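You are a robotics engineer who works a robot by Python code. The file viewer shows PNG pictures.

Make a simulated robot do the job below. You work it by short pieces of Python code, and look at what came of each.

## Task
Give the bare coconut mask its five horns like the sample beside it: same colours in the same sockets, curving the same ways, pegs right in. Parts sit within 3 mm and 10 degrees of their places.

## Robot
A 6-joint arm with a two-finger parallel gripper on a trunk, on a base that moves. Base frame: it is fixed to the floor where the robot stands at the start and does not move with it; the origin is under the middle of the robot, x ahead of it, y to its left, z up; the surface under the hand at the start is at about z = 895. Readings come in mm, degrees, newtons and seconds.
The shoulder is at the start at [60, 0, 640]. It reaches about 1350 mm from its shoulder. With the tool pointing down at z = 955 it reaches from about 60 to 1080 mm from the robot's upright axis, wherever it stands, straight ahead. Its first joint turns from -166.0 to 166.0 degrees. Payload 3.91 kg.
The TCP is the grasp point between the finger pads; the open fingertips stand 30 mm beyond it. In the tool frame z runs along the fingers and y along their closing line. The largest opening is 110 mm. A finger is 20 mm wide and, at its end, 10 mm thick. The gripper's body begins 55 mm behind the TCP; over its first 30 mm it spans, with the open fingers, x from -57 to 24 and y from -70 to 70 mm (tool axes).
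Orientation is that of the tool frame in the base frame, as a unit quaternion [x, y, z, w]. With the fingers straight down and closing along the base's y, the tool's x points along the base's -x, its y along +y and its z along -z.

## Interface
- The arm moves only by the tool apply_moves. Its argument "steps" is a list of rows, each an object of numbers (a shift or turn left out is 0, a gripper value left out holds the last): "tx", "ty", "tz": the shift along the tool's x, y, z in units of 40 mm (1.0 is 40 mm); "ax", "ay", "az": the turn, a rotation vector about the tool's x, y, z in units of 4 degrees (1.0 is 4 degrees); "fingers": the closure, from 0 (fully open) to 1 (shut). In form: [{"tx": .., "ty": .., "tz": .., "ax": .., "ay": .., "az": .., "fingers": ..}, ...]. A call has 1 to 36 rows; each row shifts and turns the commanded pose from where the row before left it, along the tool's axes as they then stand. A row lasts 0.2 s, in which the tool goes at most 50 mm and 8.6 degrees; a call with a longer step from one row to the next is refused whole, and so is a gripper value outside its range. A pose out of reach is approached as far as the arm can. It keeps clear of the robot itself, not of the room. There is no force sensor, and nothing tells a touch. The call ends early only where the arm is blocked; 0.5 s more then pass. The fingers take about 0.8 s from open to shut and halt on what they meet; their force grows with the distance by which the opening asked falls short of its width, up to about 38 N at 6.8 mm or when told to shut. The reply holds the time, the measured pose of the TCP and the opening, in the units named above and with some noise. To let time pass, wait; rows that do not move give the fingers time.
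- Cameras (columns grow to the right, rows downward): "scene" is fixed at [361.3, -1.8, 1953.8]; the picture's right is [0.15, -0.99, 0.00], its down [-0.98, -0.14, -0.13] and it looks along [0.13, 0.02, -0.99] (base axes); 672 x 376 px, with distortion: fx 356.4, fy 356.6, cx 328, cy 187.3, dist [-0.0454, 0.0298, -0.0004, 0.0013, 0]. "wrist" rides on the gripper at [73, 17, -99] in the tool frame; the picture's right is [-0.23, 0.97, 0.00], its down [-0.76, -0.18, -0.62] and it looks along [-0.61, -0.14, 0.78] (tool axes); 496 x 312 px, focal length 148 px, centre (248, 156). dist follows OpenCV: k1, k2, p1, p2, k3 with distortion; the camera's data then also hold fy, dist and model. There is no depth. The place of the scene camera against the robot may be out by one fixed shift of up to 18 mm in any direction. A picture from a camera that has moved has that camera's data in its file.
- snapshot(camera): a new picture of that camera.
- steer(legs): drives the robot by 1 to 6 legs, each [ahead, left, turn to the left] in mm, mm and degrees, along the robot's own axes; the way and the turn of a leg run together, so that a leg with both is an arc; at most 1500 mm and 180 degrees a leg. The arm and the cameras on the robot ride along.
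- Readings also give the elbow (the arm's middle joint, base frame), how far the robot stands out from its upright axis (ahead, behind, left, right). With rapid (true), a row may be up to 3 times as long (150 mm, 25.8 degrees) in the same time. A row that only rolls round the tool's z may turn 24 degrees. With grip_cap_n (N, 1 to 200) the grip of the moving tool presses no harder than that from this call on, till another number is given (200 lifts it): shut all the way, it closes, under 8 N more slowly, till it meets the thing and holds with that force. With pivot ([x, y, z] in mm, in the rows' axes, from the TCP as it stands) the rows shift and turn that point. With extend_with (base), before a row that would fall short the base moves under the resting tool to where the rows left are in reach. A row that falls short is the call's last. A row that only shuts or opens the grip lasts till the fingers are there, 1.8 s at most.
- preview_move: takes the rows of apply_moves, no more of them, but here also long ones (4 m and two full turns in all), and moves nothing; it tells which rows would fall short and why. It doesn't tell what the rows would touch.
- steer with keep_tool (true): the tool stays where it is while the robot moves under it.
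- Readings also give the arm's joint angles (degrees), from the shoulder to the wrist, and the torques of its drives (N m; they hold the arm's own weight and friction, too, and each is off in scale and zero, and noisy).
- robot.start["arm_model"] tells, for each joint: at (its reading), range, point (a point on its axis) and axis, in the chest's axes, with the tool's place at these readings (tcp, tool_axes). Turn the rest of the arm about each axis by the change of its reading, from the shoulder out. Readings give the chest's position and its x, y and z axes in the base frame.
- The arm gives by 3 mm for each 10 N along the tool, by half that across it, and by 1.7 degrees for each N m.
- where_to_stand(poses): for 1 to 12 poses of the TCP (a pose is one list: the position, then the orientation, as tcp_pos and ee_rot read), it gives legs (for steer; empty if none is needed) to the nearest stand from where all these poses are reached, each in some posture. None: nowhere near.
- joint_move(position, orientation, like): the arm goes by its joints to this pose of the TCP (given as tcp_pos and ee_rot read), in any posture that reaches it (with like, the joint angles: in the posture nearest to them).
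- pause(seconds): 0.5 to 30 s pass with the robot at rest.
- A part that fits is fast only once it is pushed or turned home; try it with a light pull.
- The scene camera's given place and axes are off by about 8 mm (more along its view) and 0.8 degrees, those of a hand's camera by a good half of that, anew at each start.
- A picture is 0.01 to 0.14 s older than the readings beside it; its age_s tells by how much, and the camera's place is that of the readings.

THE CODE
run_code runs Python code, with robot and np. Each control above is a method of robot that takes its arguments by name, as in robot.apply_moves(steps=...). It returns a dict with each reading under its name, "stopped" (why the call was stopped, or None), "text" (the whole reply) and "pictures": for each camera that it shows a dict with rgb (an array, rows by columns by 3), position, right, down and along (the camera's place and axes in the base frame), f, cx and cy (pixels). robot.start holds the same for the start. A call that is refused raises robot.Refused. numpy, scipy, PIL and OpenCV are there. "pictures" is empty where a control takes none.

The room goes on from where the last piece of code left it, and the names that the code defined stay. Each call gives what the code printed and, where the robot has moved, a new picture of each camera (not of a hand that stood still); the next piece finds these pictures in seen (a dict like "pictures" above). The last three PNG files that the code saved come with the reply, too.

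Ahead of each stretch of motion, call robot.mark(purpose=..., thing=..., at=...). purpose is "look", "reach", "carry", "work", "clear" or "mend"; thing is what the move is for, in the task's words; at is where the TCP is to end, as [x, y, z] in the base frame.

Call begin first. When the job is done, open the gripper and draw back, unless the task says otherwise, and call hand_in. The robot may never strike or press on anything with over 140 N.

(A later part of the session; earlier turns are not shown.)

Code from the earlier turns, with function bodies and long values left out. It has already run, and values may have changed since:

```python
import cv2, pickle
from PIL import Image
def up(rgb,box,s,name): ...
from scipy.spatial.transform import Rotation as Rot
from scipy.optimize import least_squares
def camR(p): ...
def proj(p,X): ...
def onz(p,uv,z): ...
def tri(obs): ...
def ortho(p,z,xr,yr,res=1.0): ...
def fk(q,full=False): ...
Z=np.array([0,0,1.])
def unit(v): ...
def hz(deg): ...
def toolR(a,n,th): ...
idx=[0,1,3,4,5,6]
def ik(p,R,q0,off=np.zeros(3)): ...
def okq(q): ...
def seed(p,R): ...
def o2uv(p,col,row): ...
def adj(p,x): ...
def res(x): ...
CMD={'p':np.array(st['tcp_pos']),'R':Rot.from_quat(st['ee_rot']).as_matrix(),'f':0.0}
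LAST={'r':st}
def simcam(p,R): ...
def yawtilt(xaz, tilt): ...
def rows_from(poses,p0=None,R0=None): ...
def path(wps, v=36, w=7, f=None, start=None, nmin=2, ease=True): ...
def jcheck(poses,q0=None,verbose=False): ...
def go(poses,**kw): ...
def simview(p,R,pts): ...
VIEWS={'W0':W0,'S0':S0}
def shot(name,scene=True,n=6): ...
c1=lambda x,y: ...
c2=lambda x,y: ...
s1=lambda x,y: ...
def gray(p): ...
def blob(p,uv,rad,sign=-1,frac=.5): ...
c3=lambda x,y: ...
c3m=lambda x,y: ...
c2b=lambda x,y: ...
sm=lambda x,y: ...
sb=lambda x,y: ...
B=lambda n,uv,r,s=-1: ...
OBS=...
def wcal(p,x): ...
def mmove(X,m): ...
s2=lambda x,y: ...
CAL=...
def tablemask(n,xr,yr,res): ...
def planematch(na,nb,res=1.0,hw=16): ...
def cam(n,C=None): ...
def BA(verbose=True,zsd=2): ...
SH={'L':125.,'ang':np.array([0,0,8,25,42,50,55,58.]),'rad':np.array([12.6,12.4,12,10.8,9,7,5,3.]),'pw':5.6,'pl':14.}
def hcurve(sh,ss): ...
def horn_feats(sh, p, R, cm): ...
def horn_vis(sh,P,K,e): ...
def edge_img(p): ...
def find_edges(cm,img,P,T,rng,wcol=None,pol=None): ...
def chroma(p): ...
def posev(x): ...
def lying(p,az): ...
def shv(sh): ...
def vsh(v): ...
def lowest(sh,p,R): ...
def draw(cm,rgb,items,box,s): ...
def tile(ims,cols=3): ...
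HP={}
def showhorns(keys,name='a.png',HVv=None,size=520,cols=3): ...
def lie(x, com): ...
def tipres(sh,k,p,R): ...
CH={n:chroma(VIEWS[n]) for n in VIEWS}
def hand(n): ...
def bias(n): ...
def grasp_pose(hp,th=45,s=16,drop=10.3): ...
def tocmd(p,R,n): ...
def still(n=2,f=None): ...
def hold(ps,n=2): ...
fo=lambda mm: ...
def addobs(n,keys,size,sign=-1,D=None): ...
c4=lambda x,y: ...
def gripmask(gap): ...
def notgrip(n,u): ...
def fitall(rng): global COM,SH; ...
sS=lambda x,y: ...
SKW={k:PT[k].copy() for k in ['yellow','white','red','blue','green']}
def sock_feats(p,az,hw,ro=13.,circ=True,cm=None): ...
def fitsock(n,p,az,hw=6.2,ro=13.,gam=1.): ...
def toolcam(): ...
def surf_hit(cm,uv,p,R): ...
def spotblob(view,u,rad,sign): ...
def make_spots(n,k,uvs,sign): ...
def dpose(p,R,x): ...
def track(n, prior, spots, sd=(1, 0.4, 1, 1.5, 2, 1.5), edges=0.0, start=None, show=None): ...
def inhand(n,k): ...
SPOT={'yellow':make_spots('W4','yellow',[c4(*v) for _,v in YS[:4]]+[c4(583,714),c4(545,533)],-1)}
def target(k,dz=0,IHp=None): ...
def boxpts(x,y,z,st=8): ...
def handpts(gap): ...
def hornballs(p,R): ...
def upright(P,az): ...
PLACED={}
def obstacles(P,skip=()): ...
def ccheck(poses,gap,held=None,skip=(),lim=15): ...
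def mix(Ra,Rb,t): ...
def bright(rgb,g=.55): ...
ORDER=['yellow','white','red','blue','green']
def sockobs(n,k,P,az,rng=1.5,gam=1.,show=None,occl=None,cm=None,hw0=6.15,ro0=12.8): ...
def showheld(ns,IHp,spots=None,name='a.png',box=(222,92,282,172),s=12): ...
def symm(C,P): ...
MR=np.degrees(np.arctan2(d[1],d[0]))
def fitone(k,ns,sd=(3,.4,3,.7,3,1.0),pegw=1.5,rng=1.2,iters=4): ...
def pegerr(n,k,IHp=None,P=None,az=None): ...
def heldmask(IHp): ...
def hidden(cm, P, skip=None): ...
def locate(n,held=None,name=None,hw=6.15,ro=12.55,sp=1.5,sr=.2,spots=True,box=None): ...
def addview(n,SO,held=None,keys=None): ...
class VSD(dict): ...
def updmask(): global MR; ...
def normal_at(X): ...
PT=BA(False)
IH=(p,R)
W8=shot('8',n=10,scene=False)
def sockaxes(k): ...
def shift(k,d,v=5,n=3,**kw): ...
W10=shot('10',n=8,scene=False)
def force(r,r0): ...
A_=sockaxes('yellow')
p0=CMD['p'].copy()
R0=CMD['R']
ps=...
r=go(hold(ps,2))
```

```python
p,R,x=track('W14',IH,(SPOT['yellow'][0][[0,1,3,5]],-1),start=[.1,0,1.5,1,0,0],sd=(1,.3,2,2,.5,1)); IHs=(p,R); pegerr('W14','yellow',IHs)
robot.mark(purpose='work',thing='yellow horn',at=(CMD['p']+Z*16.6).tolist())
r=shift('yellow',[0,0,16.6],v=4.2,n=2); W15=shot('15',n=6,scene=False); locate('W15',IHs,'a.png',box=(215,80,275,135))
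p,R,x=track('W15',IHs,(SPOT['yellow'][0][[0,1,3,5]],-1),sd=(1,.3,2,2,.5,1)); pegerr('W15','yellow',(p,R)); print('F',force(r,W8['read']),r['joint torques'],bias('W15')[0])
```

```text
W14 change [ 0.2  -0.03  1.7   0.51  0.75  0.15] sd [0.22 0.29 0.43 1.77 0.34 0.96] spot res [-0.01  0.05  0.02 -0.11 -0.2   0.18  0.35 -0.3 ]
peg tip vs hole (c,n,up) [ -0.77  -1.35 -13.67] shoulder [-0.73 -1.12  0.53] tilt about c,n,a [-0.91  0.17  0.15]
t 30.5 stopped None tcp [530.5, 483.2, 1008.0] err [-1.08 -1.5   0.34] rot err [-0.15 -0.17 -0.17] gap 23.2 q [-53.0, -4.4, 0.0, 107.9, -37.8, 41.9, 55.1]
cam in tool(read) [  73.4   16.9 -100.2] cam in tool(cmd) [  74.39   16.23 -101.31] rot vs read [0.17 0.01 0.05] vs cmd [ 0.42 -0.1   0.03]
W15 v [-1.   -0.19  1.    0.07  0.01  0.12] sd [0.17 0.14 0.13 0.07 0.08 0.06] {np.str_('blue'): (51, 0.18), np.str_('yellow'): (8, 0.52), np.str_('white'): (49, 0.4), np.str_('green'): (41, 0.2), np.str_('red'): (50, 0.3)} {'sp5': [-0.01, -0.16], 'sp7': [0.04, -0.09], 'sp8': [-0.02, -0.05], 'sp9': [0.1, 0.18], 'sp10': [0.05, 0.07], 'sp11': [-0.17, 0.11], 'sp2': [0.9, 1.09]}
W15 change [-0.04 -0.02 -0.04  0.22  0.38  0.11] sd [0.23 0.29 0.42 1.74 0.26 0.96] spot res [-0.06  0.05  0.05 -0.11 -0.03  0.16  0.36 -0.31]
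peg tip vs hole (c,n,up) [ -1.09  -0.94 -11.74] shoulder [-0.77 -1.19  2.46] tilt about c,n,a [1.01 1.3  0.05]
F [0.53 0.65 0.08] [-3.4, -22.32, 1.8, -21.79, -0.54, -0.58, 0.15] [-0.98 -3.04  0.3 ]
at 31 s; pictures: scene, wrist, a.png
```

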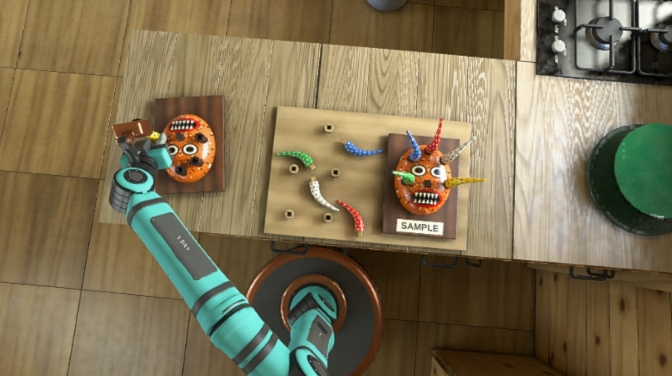

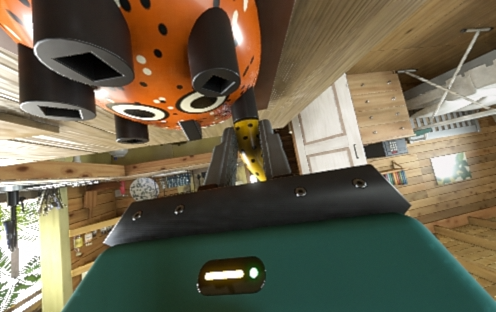

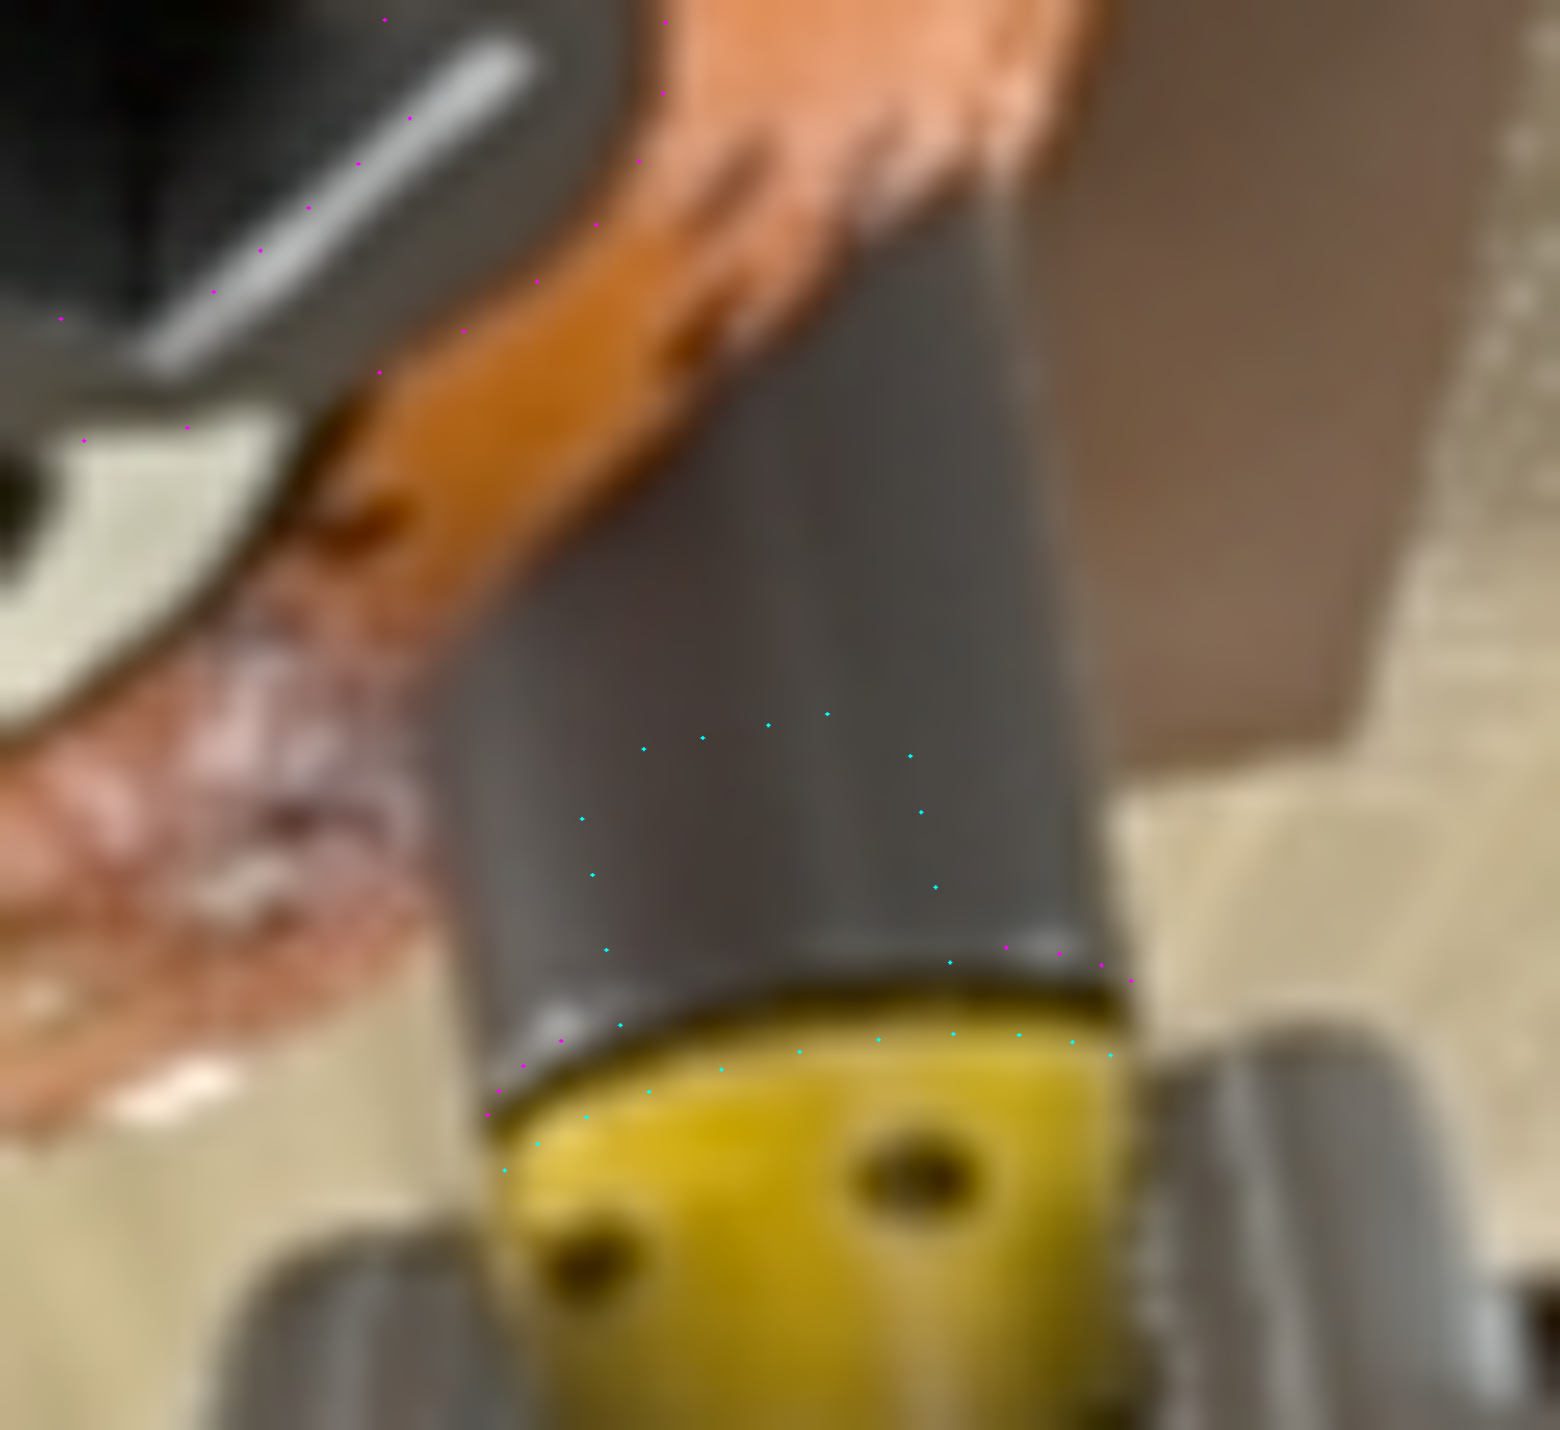

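```python
robot.mark(purpose='work',thing='yellow horn',at=(CMD['p']-Z*3.8).tolist())
r=shift('yellow',[0,0,-3.8],v=4.2,n=1); W16=shot('16',n=4); locate('W16',IHs); pegerr('W16','yellow',IHs); print('F',force(r,W8['read']))
def wire(lo,hi):
    P=[]
    for ax in range(3):
        o=[i for i in range(3) if i!=ax]
        for a_ in (lo[o[0]],hi[o[0]]):
            for b_ in (lo[o[1]],hi[o[1]]):
                for t in np.linspace(lo[ax],hi[ax],14):
                    x=np.zeros(3);x[ax]=t;x[o[0]]=a_;x[o[1]]=b_;P.append(x)
    return np.array(P)
def showtool(ns,boxes,name):
    ims=[]
    for n in ns:
        hp_,hR_=hand('W'+n); cs=cam('S'+n); u=proj(cs,hp_+hR_@[-30,0,-90])[0]
        ims.append(draw(cs,VIEWS['S'+n]['rgb'],[(proj(cs,wire(*b_)@hR_.T+hp_),col) for b_,col in boxes],(u[0]-45,max(u[1]-45,0),u[0]+45,max(u[1]-45,0)+90),5.8))
    Image.fromarray(tile(ims)).save(name)
showtool(['0','1','2','3','4','7'],[(([-57,-70,-85],[24,70,-55]),(255,0,255))],'a.png')
```

```text
t 31.1 stopped None tcp [530.7, 482.8, 1006.0] err [-0.88 -1.9   2.14] rot err [-0.02 -0.3  -0.11] gap 23.2 q [-53.0, -4.4, 0.0, 108.2, -38.1, 41.7, 55.4]
cam in tool(read) [ 73.44  18.14 -98.99] cam in tool(cmd) [  73.36   16.89 -101.1 ] rot vs read [ 0.09  0.06 -0.03] vs cmd [ 0.25 -0.21 -0.03]
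W16 v [-1.86  1.04  0.15  0.   -0.06  0.17] sd [0.17 0.14 0.14 0.07 0.08 0.06] {np.str_('white'): (51, 0.44), np.str_('blue'): (50, 0.19), np.str_('green'): (40, 0.21), np.str_('red'): (50, 0.35)} {'sp5': [-0.11, -0.24], 'sp7': [0.08, -0.19], 'sp8': [-0.0, -0.02], 'sp9': [0.1, 0.13], 'sp10': [0.02, 0.06], 'sp11': [-0.36, 0.01], 'sp2': [0.23, 0.91]}
peg tip vs hole (c,n,up) [ -0.92  -1.15 -13.38] shoulder [-0.72 -1.31  0.82] tilt about c,n,a [0.64 0.8  0.02]
F [2.2  0.85 1.57]
at 31 s; pictures: scene, wrist, a.png
```

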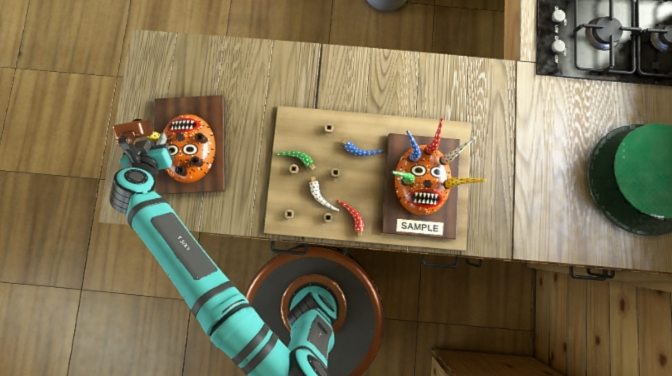

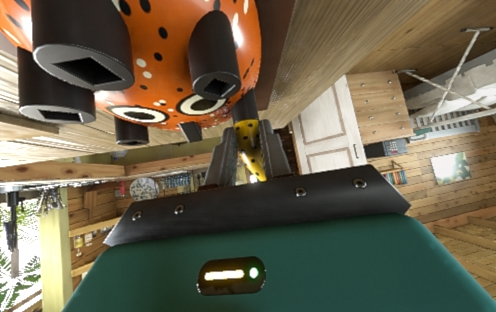

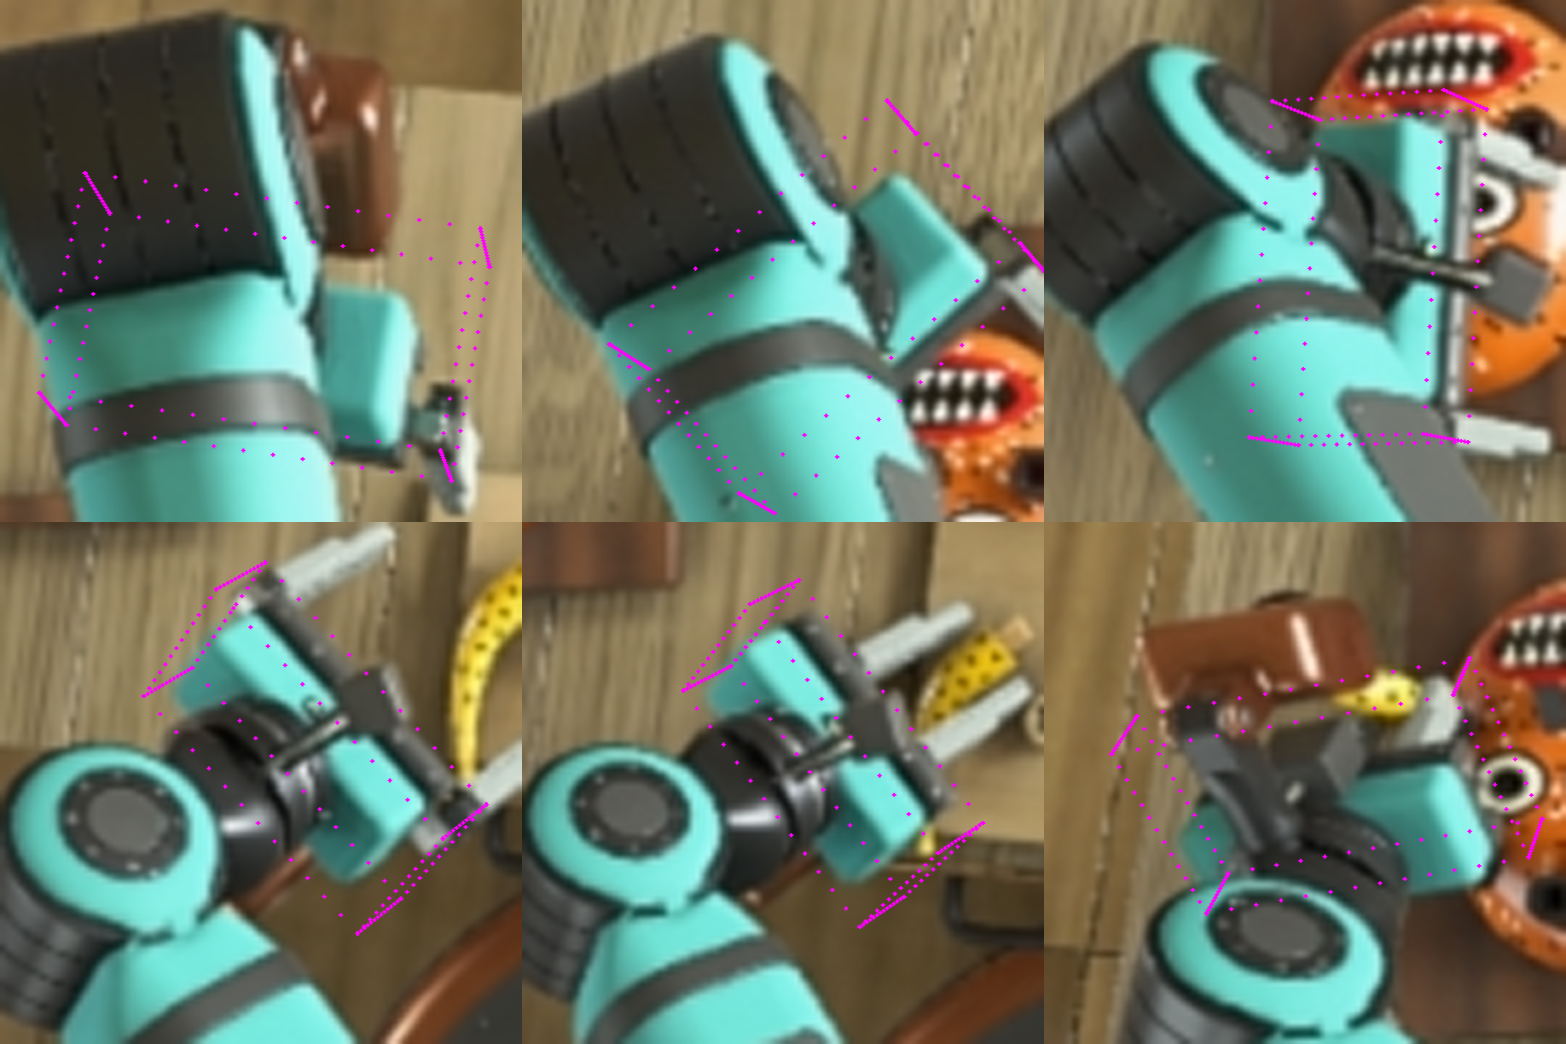

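```python
def scene_in_tool(n):
    hp_,hR_=hand('W'+n); cs=dict(cam('S'+n)); R=hR_.T@camR(cs); cs['position']=hR_.T@(cs['position']-hp_); cs['right'],cs['down'],cs['along']=R.T; return cs
t0=scene_in_tool('0'); t7=scene_in_tool('7'); t6=scene_in_tool('6')
u=proj(t0,np.array([-30,0,-90.]))[0]; o0=np.array([int(u[0]-45),int(max(u[1]-45,0))]); z0=lambda x,y:o0+np.array([x,y])/5.8
z7=lambda x,y:np.array([105+x/15,110+y/15])
for a0,a7 in (((370,160),(600,230)),((385,65),(520,350)),((385,65),(640,320)),((388,250),(600,130)),((385,65),(600,130)),((388,250),(650,320)),((298,50),(310,440))):
    X,e=tri([(t0,z0(*a0)),(t7,z7(*a7))]); print(a0,a7,X,np.array(e).ravel())
print(t0['position'],t7['position'])
up(VIEWS['S0']['rgb'],(235,20,305,110),12,'a.png'); up(VIEWS['S16']['rgb'],(100,105,180,195),12,'b.png')
```

```text
(370, 160) (600, 230) [-81.28 -29.42 -70.67] [ 2.32  1.21 -2.4   0.31]
(385, 65) (520, 350) [ -89.47  -38.95 -124.49] [ 0.96  0.53 -0.99  0.14]
(385, 65) (640, 320) [ -88.88  -46.23 -119.89] [ 4.99  2.61 -5.05  0.76]
(388, 250) (600, 130) [-74.59 -21.64 -19.76] [-1.16 -0.62  1.24 -0.12]
(385, 65) (600, 130) [-105.66  -38.73  -88.95] [ 4.96  2.59 -5.19  0.72]
(388, 250) (650, 320) [-57.76 -31.3  -56.6 ] [-0.81 -0.43  0.84 -0.09]
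(298, 50) (310, 440) [ -85.78  -10.81 -134.25] [ 0.18  0.1  -0.18  0.03]
[ 258.33 -200.37 -761.69] [-441.44 -401.06 -854.09]
at 31 s; pictures: a.png, b.png
```

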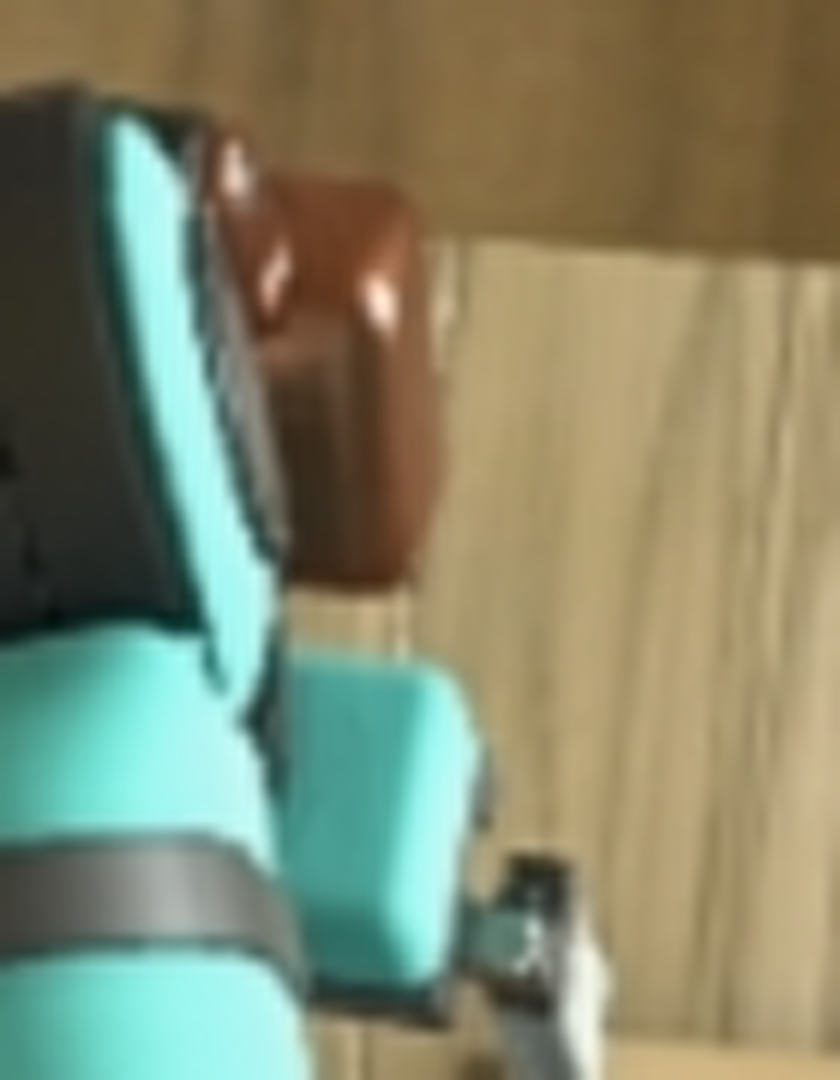

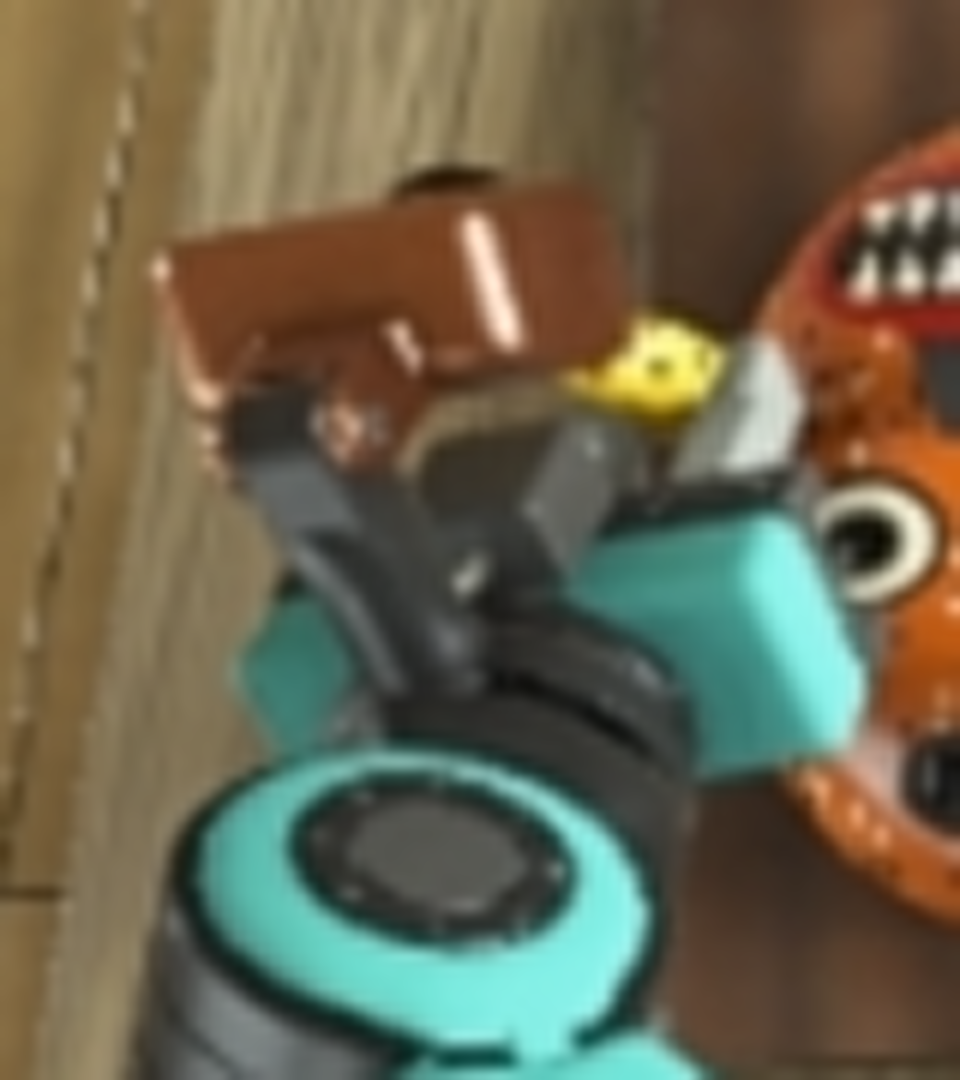

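```python
t16=scene_in_tool('16')
O16=np.array([(160,250),(260,232),(370,215),(480,198),(570,185),(610,215),(635,300),(600,365),(520,372),(440,385),(200,400),(170,320)])/12+[100,105]
O0=np.array([(280,178),(340,180),(395,188),(425,230),(435,340),(440,450),(410,580),(350,592),(290,590)])/12+[235,20]
def hbox(x):
    R=Rot.from_euler('y',x[5],degrees=True).as_matrix(); return np.array([[i*x[2],j*x[3],k*x[4]] for i in(-1,1) for j in(-1,1) for k in(-1,1)])@R.T+[x[0],0,x[1]]
def resb(x):
    r=[]
    for t,O in ((t16,O16),(t0,O0)):
        h=cv2.convexHull((proj(t,hbox(x))*10).astype(np.float32)); r+=[-cv2.pointPolygonTest(h,tuple(map(float,o*10)),True)/10-2.2 for o in O]
    return np.r_[r,(x[2]-15)/30,(x[4]-10)/30]
for tilt in (0,20,40,60):
    r=least_squares(resb,[-80,-100,15,33,10,tilt],diff_step=1e-2,x_scale=[1,1,1,1,1,2]) if tilt else least_squares(resb,[-80,-100,15,33,10,1.],diff_step=1e-2)
    print(r.x,r.cost,hbox(r.x)[[0,1,4,5]][:,[0,2]].round().tolist())
```

```text
[-80.79 -73.82  26.9   27.12  12.34 116.28] 1.0075686025613937 [[-80.0, -44.0], [-58.0, -55.0], [-104.0, -92.0], [-82.0, -103.0]]
[-80.79 -73.83  12.35  27.12  26.89  26.27] 1.088320224028652 [[-104.0, -92.0], [-80.0, -44.0], [-82.0, -103.0], [-58.0, -55.0]]
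[-80.79 -73.83  12.35  27.12  26.89  26.27] 1.0882779983179995 [[-104.0, -92.0], [-80.0, -44.0], [-82.0, -103.0], [-58.0, -55.0]]
[-80.79 -73.83  12.35  27.12  26.89  26.27] 1.088275581892485 [[-104.0, -92.0], [-80.0, -44.0], [-82.0, -103.0], [-58.0, -55.0]]
at 31 s; pictures: none, as the robot has not moved
```

```python
HB=r.x.copy(); HB[3]=29
def cylpts(rad,z0,z1,st=12):
    th=np.linspace(0,2*np.pi,20,endpoint=False); return np.array([[rad*np.cos(t),rad*np.sin(t),z] for z in np.arange(z0,z1,-st) for t in th])
Rh_=Rot.from_euler('y',HB[5],degrees=True).as_matrix()
HOUS=np.r_[boxpts((-HB[2],HB[2]),(-HB[3],HB[3]),(-HB[4],HB[4]),6)@Rh_.T+[HB[0],0,HB[1]],boxpts((-100,-30),(-14,14),(-100,-150),10)]
def handpts(gap):
    h=gap/2; yb=max(62,h+16)
    D={'body':np.r_[boxpts((-24,24),(-yb,yb),(-55,-110)),boxpts((-57,-24),(-25,25),(-55,-100))],'hous':HOUS,'wrist':np.r_[cylpts(38,-110,-150),cylpts(62,-150,-275)],'cam':boxpts((58,92),(0,34),(-122,-85))}
    D['fing']=np.concatenate([np.r_[boxpts((-10,10),(s*h,s*(h+10)),(30,13),3),boxpts((-10,10),(s*h,s*(h+17)),(13,-55),4)] for s in(1,-1)]); return D
PLACED['yellow']=upright(SKW['yellow'],MR)
def nomIH(k,th):
    gp,gR=grasp_pose(HP[k],th); p,R=posev(HP[k]); return gR.T@(p-gp),gR.T@R
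def ik2(p,R,off=np.zeros(3)):
    out=[]
    az=np.degrees(np.arctan2(p[1]-off[1],p[0]-60-off[0]))
    for s7 in (-120,0,120):
        q,c_=ik(p,R,[-az,0,0,105,0,80,s7],off+[4,1,-1])
        if c_<.1 and q[5]>0: return q
    return q
for k in ['white','red','blue','green']:
    for th in (15,22,30,36,42):
        gp,gR=grasp_pose(HP[k],th); I=nomIH(k,th); tp,tR=target(k,0,I)
        q1=ik2(gp,gR);q2=ik2(tp,tR); print(k,th,q1.round(),okq(q1),q2.round(),okq(q2))
        ccheck([(gp,gR)],34,skip=['l_'+x for x in ORDER[:ORDER.index(k)+1]],lim=10); ccheck([(tp,tR)],34,skip=['s_'+k],lim=10)
```

```text
white 15 [ -4. -21.   0. 123.   4.  63. 164.] True [ -40.  -14.    0.  129.  115.   24. -122.] True
close: {('fing', 'floor'): (3.1, 0)}
close: {('body', 's_blue'): (2.4, 0), ('cam', 'mask'): (2.6, 0), ('fing', 's_red'): (7.3, 0), ('fing', 'mask'): (5.5, 0)}
white 22 [ -3. -24.   0. 126.   7.  57. 162.] True [-40. -15.   0. 126.  90.  21. -98.] True
close: {('fing', 'floor'): (3.1, 0)}
close: {('fing', 'mask'): (6.2, 0)}
white 30 [ -2. -27.   0. 129.  11.  49. 158.] True [-41. -14.   0. 123.  60.  22. -69.] True
close: {('fing', 'floor'): (3.1, 0)}
close: {('fing', 'mask'): (7.3, 0)}
white 36 [ -0. -29.   0. 132.  15.  44. 154.] True [-41. -14.   0. 120.  43.  26. -52.] True
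close: {('hous', 'h5'): (0.0, 0), ('fing', 'floor'): (3.1, 0)}
close: {('fing', 'mask'): (8.4, 0)}
white 42 [  1. -31.   0. 134.  21.  38. 149.] True [-42. -13.   0. 117.  31.  31. -41.] True
close: {('hous', 'h5'): (-4.5, 0), ('fing', 'floor'): (3.1, 0)}
close: {('fing', 'mask'): (9.7, 0)}
red 15 [ 13. -19.   0. 122.  -6.  91. -25.] True [ -23.   -4.    0.  120.   81.   79. -114.] True
close: {('fing', 'floor'): (3.1, 0)}
close: {('cam', 'mask'): (2.2, 0), ('fing', 's_blue'): (5.3, 0), ('fing', 'mask'): (5.2, 0)}
red 22 [ 11. -17.   0. 121.  -9.  96. -23.] True [ -24.   -5.    0.  118.   74.   77. -110.] True
close: {('fing', 'floor'): (3.1, 0)}
close: {('fing', 's_blue'): (9.8, 0), ('fing', 'mask'): (5.9, 0)}
red 30 [  9. -13.   0. 120. -11. 102. -22.] True [ -25.   -6.    0.  115.   65.   74. -104.] True
close: {('fing', 'floor'): (3.1, 0)}
close: {('fing', 'mask'): (7.0, 0)}
red 36 [  9. -11.   0. 119. -13. 106. -21.] True [-27.  -6.   0. 113.  59.  73. -99.] True
close: {('fing', 'floor'): (3.1, 0)}
close: {('fing', 'mask'): (8.1, 0)}
red 42 [  8.  -9.   0. 119. -14. 110. -20.] True [-28.  -6.   0. 111.  52.  72. -95.] True
close: {('fing', 'floor'): (3.1, 0)}
close: {('fing', 'mask'): (9.4, 0)}
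blue 15 [  9.  -5.   0. 110.  15.  70. 108.] True [ -23.   12.    0.  101.   59.  118. -126.] False
close: {('fing', 'floor'): (3.1, 0)}
close: {('body', 's_green'): (8.3, 0), ('cam', 'mask'): (2.6, 0), ('fing', 's_green'): (8.0, 0), ('fing', 'mask'): (5.5, 0)}
blue 22 [ 12.  -6.   0. 112.  22.  68. 102.] True [ -24.   11.    0.   99.   54.  115. -126.] False
close: {('hous', 'smp4'): (7.2, 0), ('wrist', 'smp4'): (6.5, 0), ('fing', 'floor'): (3.1, 0)}
close: {('fing', 'mask'): (6.2, 0)}
blue 30 [ 15.  -7.   0. 114.  31.  67.  95.] True [ -25.   10.    0.   98.   49.  112. -126.] True
close: {('hous', 'sample'): (-0.4, 0), ('hous', 'smp4'): (-1.3, 0), ('wrist', 'smp4'): (1.7, 0), ('fing', 'floor'): (3.1, 0)}
close: {('fing', 'mask'): (7.3, 0)}
blue 36 [ 18.  -7.   0. 115.  38.  67.  90.] True [ -25.    8.    0.   97.   45.  109. -125.] True
close: {('hous', 'sample'): (-9.8, 0), ('hous', 'smp4'): (-11.7, 0), ('wrist', 'smp4'): (-1.3, 0), ('fing', 'floor'): (3.1, 0)}
close: {('fing', 'mask'): (8.4, 0)}
blue 42 [ 20.  -7.   0. 117.  45.  68.  85.] True [ -26.    7.    0.   96.   40.  107. -125.] True
close: {('hous', 'sample'): (-20.6, 0), ('hous', 'smp4'): (-7.2, 0), ('wrist', 'smp4'): (-2.2, 0), ('fing', 'floor'): (3.1, 0)}
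close: {('fing', 'mask'): (9.7, 0)}
green 15 [-12.  -5.   0. 109.  -9.  87. -36.] True [ -32.   26.    0.   80.   26.  147. -154.] False
close: {('fing', 'floor'): (3.1, 0), ('fing', 'h2'): (-2.1, 0)}
close: {('cam', 'mask'): (3.4, 0), ('fing', 'mask'): (6.3, 0), ('fing', 'nose'): (7.5, 0)}
green 22 [-14.  -2.   0. 108. -13.  93. -34.] True [ -32.   25.    0.   79.   23.  143. -156.] False
close: {('fing', 'floor'): (3.1, 0), ('fing', 'h2'): (-2.4, 0)}
close: {('fing', 'mask'): (7.0, 0), ('fing', 'nose'): (7.5, 0)}
green 30 [-16.   0.   0. 106. -16.  99. -33.] True [ -32.   23.    0.   78.   19.  138. -158.] False
close: {('fing', 'floor'): (3.1, 0), ('fing', 'h2'): (-2.2, 0)}
close: {('fing', 'mask'): (8.2, 0), ('fing', 'nose'): (7.7, 0)}
green 36 [-17.   2.   0. 106. -19. 103. -32.] True [ -32.   22.    0.   78.   17.  133. -160.] False
close: {('fing', 'floor'): (3.1, 0), ('fing', 'h2'): (-2.4, 0)}
close: {('fing', 'mask'): (9.2, 0), ('fing', 'nose'): (7.8, 0)}
green 42 [-18.   4.   0. 105. -22. 107. -31.] True [ -33.   20.    0.   78.   15.  129. -161.] False
close: {('fing', 'floor'): (3.1, 0), ('fing', 'h2'): (-2.3, 0)}
close: {('fing', 'nose'): (8.1, 0)}
at 31 s; pictures: none, as the robot has not moved
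```

```python
def via_joint(pa,Ra,pb,Rb,ts,q0=None,off=np.zeros(3)):
    qa=ik(pa,Ra,LAST['r']['joint angles'] if q0 is None else q0,off+[4,1,-1])[0]; qb=ik2(pb,Rb,off); print('qa',qa.round(),'qb',qb.round())
    out=[]
    for t in ts:
        R=fk(qa+(qb-qa)*t)[1]; u,s,vt=np.linalg.svd(R); out.append(u@vt)
    return out
BIAS=np.array([-.5,-2.2,.6])
gp,gR=grasp_pose(HP['white'],30,s=19.5,drop=10.5); print(gp, gR.T@(HP['white'][:3]-gp))
pre=gp-gR[:,2]*45+Z*15-BIAS
p0,R0=CMD['p'],CMD['R']; p1=p0-R0[:,2]*50+Z*5
Rs=via_joint(p1,R0,pre,gR,[.25,.7])
rel=still(2,fo(44))
ps=path([(p1,R0),(np.array([470,385,1085.]),Rs[0]),(np.array([455,160,1060.]),Rs[1]),(pre,gR)]); print(len(ps)); jcheck(ps); ccheck(ps,44,lim=14)
```

```text
[475.28  41.7  939.24] [12.46 -0.   30.07]
qa [-55.  -8.   0. 107. -36.  46.  54.] qb [ -1. -30.   0. 125.  11.  56. 159.]
29
jmin [-55. -30.   0. 106. -37.  43.  54.] jmax [ -1.  -5.   0. 125.  11.  62. 159.] maxstep [3. 2. 0. 1. 2. 3. 5.] ok True
close: {('fing', 'nose'): (12.4, 0), ('fing', 'p_yellow'): (7.8, 0)}
at 31 s; pictures: none, as the robot has not moved
```

```python
robot.mark(purpose='clear',thing='yellow horn',at=ps[2][0].tolist())
r=go(rel+[(p,R,fo(44)) for p,R,_ in ps[:0]])
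robot.mark(purpose='reach',thing='white horn',at=pre.tolist())
r=go(hold(ps,2)); W17=shot('17')
up(VIEWS['S17']['rgb'],(115,85,245,205),9,'a.png'); up(W17['rgb'],(130,0,390,200),6,'b.png')
```

```text
t 31.8 stopped None tcp [531.0, 482.6, 1004.8] err [-0.58 -2.1   0.94] rot err [-0.17 -0.32 -0.05] gap 43.9 q [-53.0, -4.4, 0.0, 108.2, -38.1, 41.7, 55.3]
t 38.8 stopped None tcp [453.1, 35.8, 995.0] err [-1.33 -1.    2.39] rot err [0.1  0.06 0.33] gap 43.9 q [-0.6, -29.7, 0.0, 125.0, 10.8, 56.4, 158.3]
cam in tool(read) [ 72.71  17.08 -98.71] cam in tool(cmd) [  72.65   17.75 -101.46] rot vs read [0.01 0.12 0.08] vs cmd [ 0.27  0.09 -0.15]
at 39 s; pictures: scene, wrist, a.png, b.png
```

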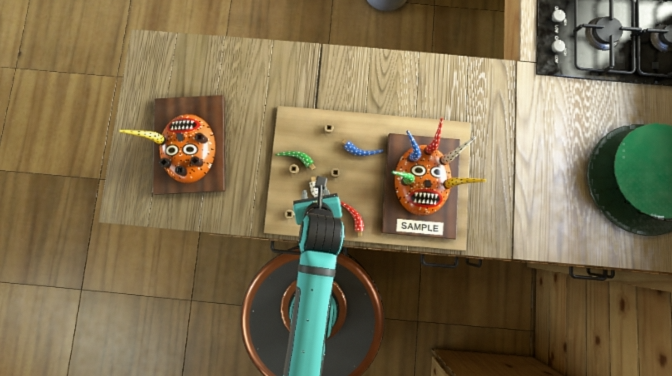

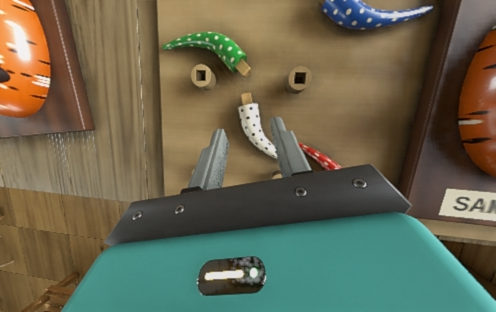

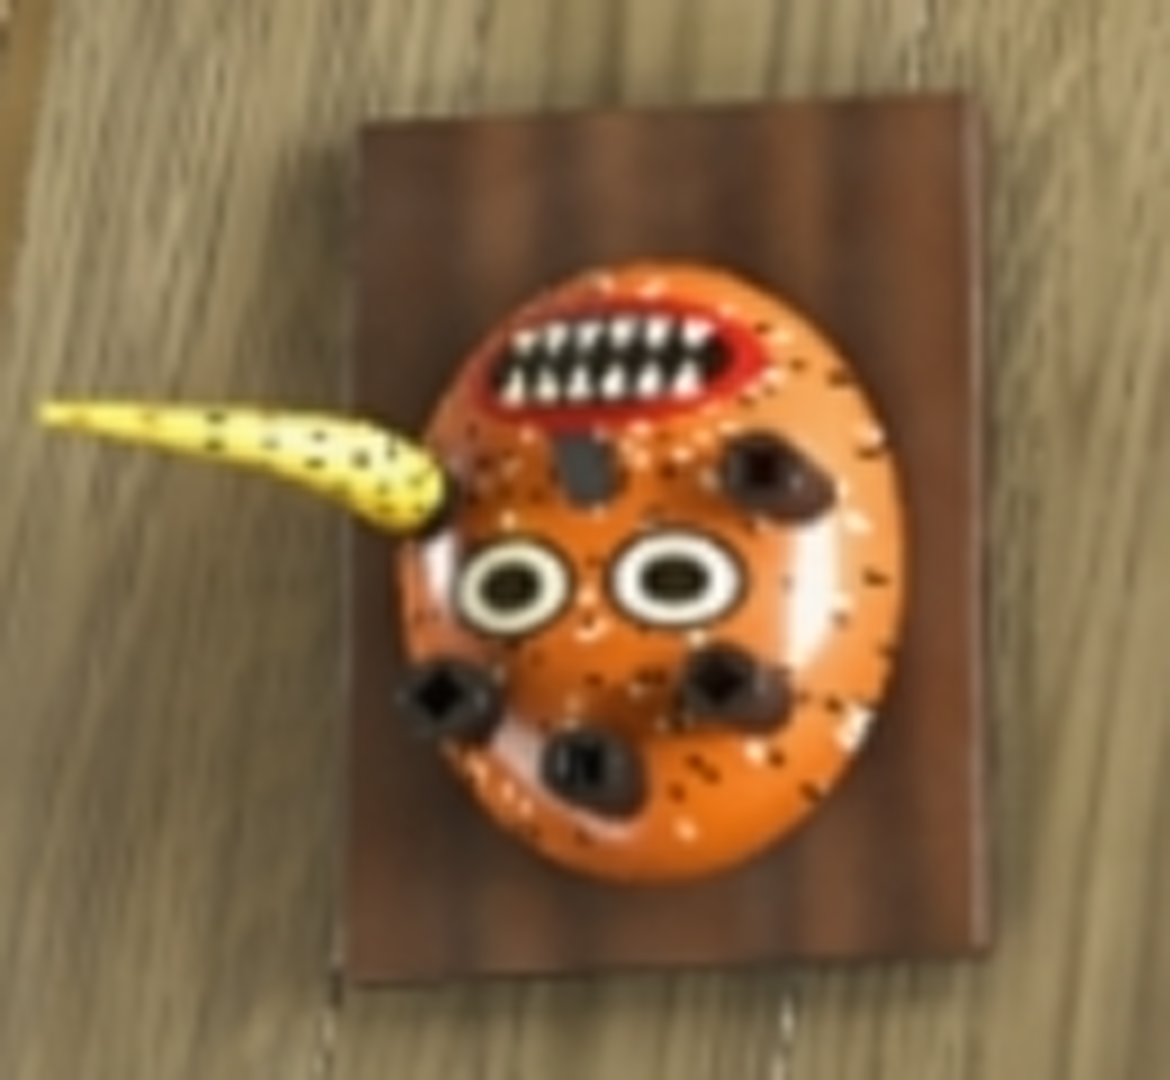

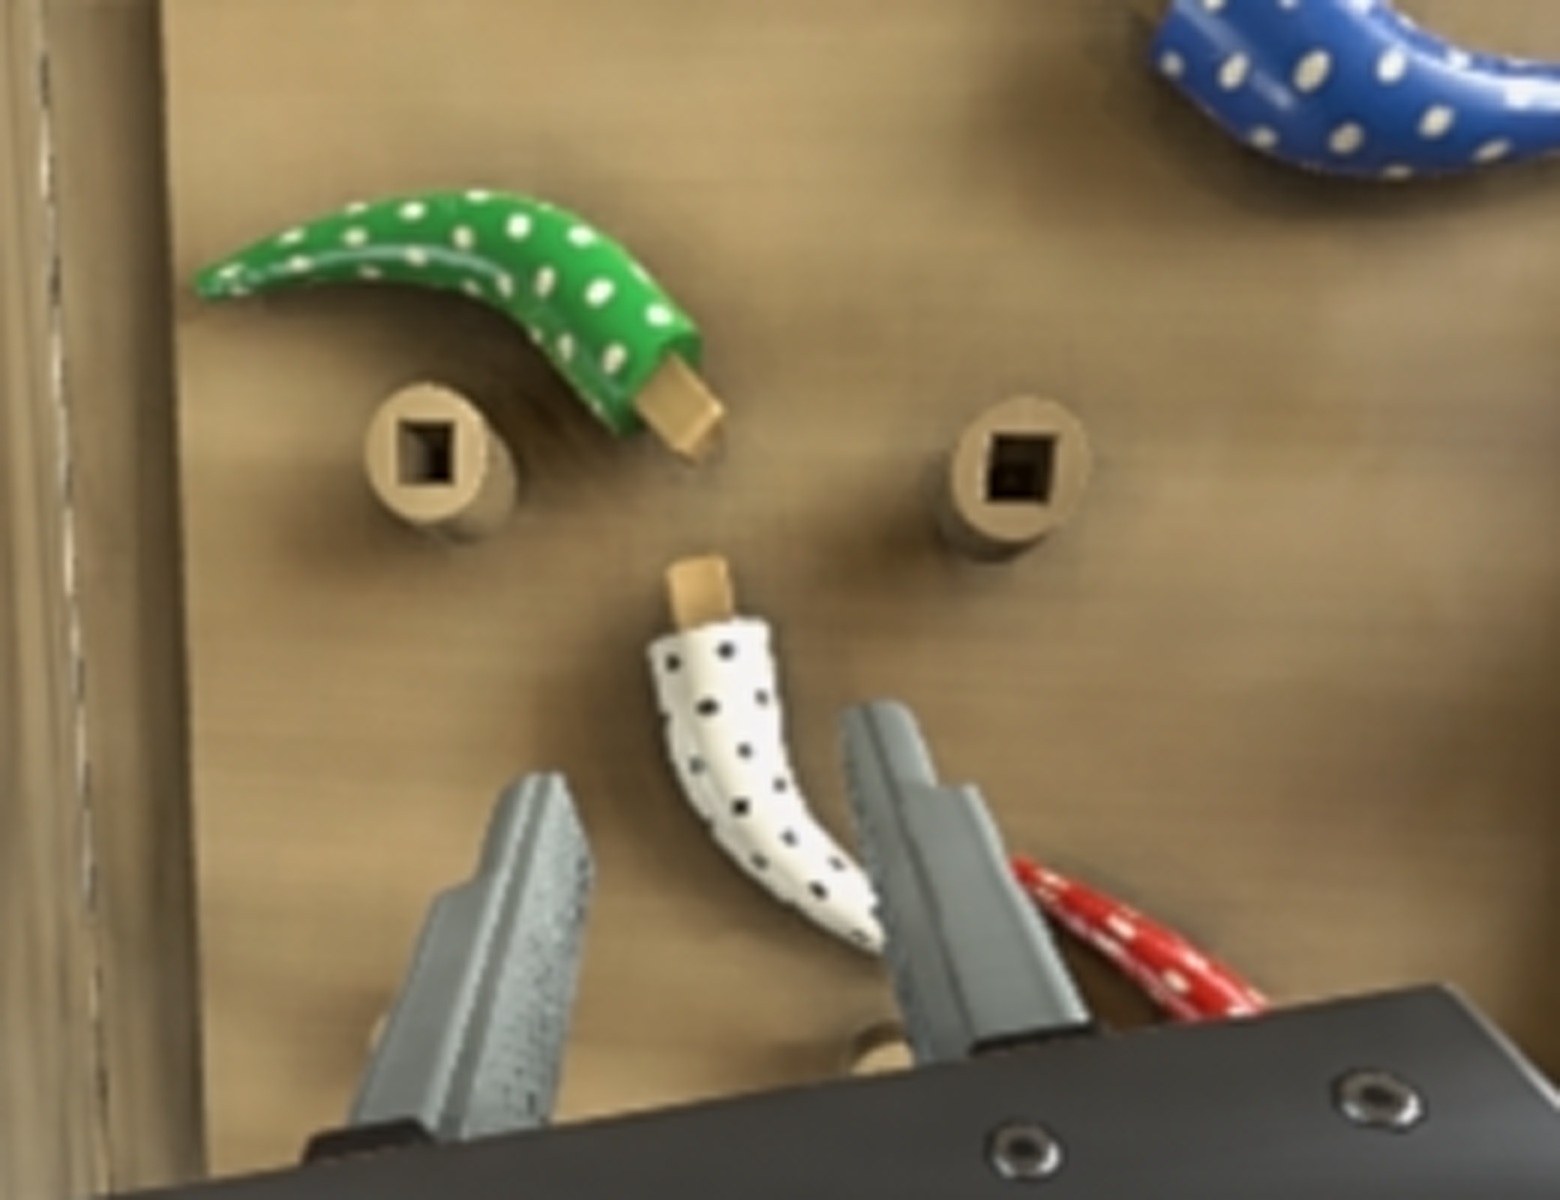

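```python
def checkplaced(n,tips):
    cs=cam(n)
    for k,u in tips.items():
        p,R=PLACED[k]; Ct=hcurve(SH,np.array([1.]))[0][0]; T=R@Ct+p; X=onz(cs,u,T[2]); print(k,'tip off (c,n) at nominal height',(R.T@(X-T))[:2])
checkplaced('S17',{'yellow':np.array([115+38/9,85+412/9])})
SPM=np.array([[3.25,11.95,5.3],[-3.4,11.9,15.6],[3.3,11.5,25.55],[-.05,10.15,36.85],[-7.7,8.7,26.5],[-8.5,9.05,5.3],[8.85,8.45,15.6],[9.2,9.0,45.4],[9.3,7.2,34.]])
SGN={'yellow':-1,'white':-1,'green':1,'blue':1,'red':1}
for kk in ('gs10','gs0'): OBS.pop(kk,None)
def board_obs(n,horns=('white','green'),rad=None):
    V=VIEWS[n]; x=CAL['v'].get(n,np.zeros(6)).copy(); c_=lambda z:wcal(V,CAL['w']+z)
    for it in range(3):
        cm=c_(x); O=[]
        for k in ('h1','h2','h3','h4','h5'):
            u=proj(cm,PT[k])[0]; d=((PT[k]-cm['position'])@camR(cm))[2]; rr=11*148/d
            if d>30 and rr+4<u[0]<492-rr and rr+4<u[1]<308-rr and notgrip(n,u+np.array([[0,0],[rr,0],[-rr,0],[0,rr],[0,-rr]])).all():
                u1=blob(V,u,rr*1.05,-1)
                if it:
                    img=V['rgb'].astype(np.float32); z=PT[k][:2].copy()
                    for j in range(2):
                        P,T,K=sock_feats(np.r_[z,PT[k][2]],3.5,6.1,12.85); q,nn,s=find_edges(cm,img,P,T,1.3); v=s>6
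                        z=least_squares(lambda y:((proj(cm,sock_feats(np.r_[y,PT[k][2]],3.5,6.1,12.85)[0])-q)*nn).sum(1)[v]/.2,z,loss='cauchy').x
                    u1=proj(cm,np.r_[z,PT[k][2]])[0]
                O.append((k,u1,.15))
        if it:
            for kk in OBS:
                for h in horns:
                    if kk[:2]==h[0]+'s':
                        p,R=posev(HP[h]); nr=R@normal_at(R.T@(PT[kk]-p))[0]; u=proj(cm,PT[kk])[0]; d=((PT[kk]-cm['position'])@camR(cm))[2]
                        if unit(cm['position']-PT[kk])@nr>.6 and 8<u[1] and 8<u[0]<488 and notgrip(n,u+np.array([[0,0],[3,0],[-3,0]])).all():
                            u1=blob(V,u,max(2.6,3.3*148/d),SGN[h])
                            if np.linalg.norm(u1-u)<1.3: O.append((kk,u1,.2))
        def res(z):
            cm=c_(z); e=np.concatenate([(proj(cm,PT[k])[0]-u)/s for k,u,s in O]); return np.r_[np.sign(e)*np.sqrt(np.log1p(e*e)*2),z[:3]/.9,z[3:]/.1]
        r=least_squares(res,x); x=r.x
    CAL['v'][n]=x; cm=c_(x); print(n,'v',x,'sd',np.sqrt(np.diag(np.linalg.inv(r.jac.T@r.jac))),{k:(proj(cm,PT[k])[0]-u).round(2).tolist() for k,u,_ in O})
    for k,u,_ in O: OBS[k]=[o for o in OBS[k] if o[0]!=n]+[(n,u)]
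board_obs('W17'); print('bias',bias('W17')[0])
CH['W17']=chroma(W17)
hw=fitone('white',['W3','W4','W17']); 
showhorns(['white','green','blue'],HVv={'white':['W17'],'green':['W17'],'blue':['W17']})
```

```text
yellow tip off (c,n) at nominal height [1.65 0.07]
W17 v [ 0.09  0.46 -0.35 -0.01 -0.   -0.04] sd [0.31 0.28 0.23 0.09 0.08 0.05] {'h2': [-0.11, -0.02], 'h3': [-0.03, 0.05], 'ws0': [-0.19, 0.12], 'ws1': [-0.4, 0.19], 'ws2': [0.08, -0.03], 'ws4': [0.3, -0.16], 'ws6': [0.28, -0.01], 'ws7': [0.08, -0.01], 'gs1': [-0.0, -0.2], 'gs2': [-0.12, -0.04], 'gs4': [0.41, 0.49], 'gs5': [-0.13, 0.04], 'gs6': [0.17, -0.05], 'gs7': [-0.15, -0.12], 'gs8': [0.19, 0.53], 'gs9': [0.06, 0.02]}
bias [-1.58 -1.09  2.39]
white change [ 0.07 -0.07  0.18 -0.49 -0.53  0.51] sd [0.08 0.09 0.06 0.15 0.12 0.31] 52.10575422995889 267
at 39 s; pictures: a.png
```

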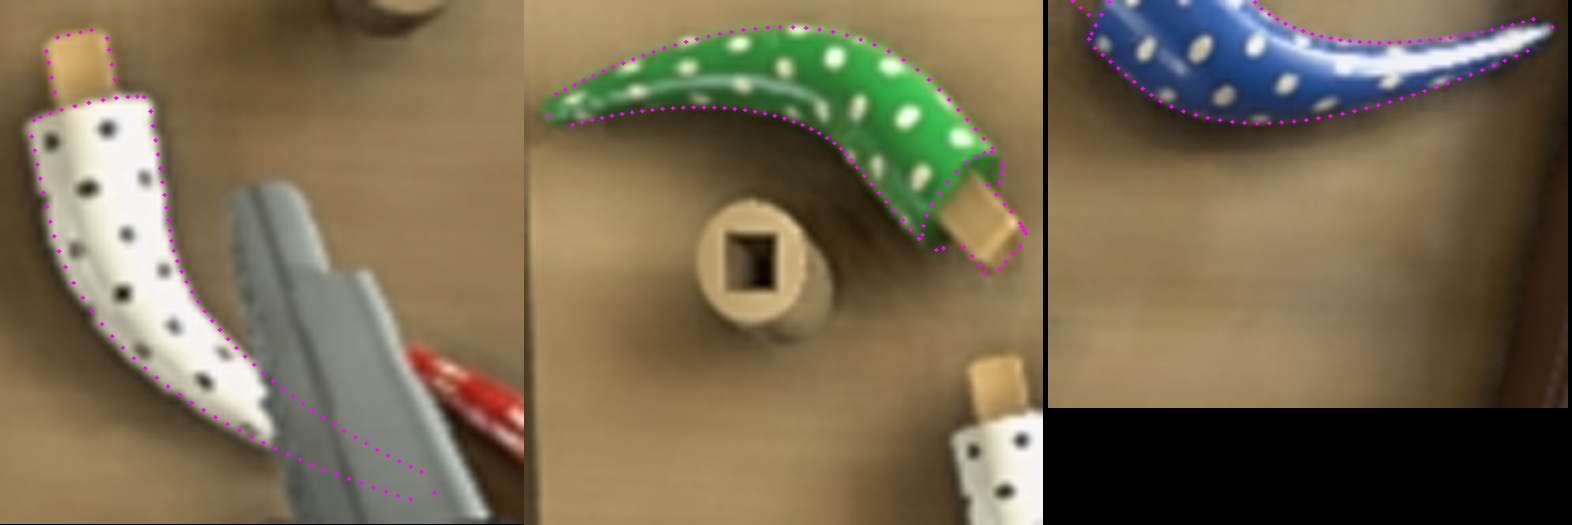

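```python
HP['white']=hw
gp,gR=grasp_pose(HP['white'],30,s=19.5,drop=10.5)
cp,cR=tocmd(gp,gR,'W17')
ps=path([(cp,cR)],v=18,f=fo(38)); ccheck([(gp,gR)],38,skip=['l_white'])
robot.mark(purpose='reach',thing='white horn',at=cp.tolist())
r=go(hold(ps,2)); W18=shot('18',scene=False)
board_obs('W18'); CH['W18']=chroma(W18); print('bias',bias('W18')[0])
I=inhand('W18','white'); print(I[0],I[1].T)
showhorns(['white'],HVv={'white':['W18']},size=900)
```

```text
close: {('hous', 'h5'): (10.2, 0), ('fing', 'floor'): (2.9, 0)}
t 40.3 stopped None tcp [475.9, 42.5, 938.2] err [-0.74 -0.37  1.25] rot err [-0.2  -0.03  0.27] gap 38.0 q [-2.2, -26.8, 0.0, 129.3, 9.7, 48.9, 159.9]
cam in tool(read) [ 72.93  18.43 -99.59] cam in tool(cmd) [  73.02   18.07 -101.04] rot vs read [-0.15  0.05  0.18] vs cmd [-0.19  0.02 -0.16]
W18 v [-0.67  0.04  0.28 -0.04  0.01 -0.02] sd [0.22 0.2  0.15 0.09 0.07 0.05] {'h2': [-0.17, -0.02], 'h3': [0.01, 0.03], 'ws0': [-0.07, -0.08], 'ws1': [-0.44, 0.2], 'ws2': [0.64, 0.02], 'ws4': [0.22, -0.18], 'gs1': [0.1, -0.13], 'gs2': [-0.07, -0.02], 'gs4': [0.65, 0.52], 'gs5': [-0.17, 0.11], 'gs6': [0.02, -0.07], 'gs7': [-0.11, -0.26], 'gs8': [0.34, 0.73], 'gs9': [0.15, 0.13]}
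bias [-0.69 -1.15  1.52]
[12.15 -0.57 29.05] [[-0.05  0.99  0.1 ]
 [ 0.47  0.11 -0.87]
 [-0.88  0.   -0.48]]
at 40 s; pictures: scene, wrist, a.png
```

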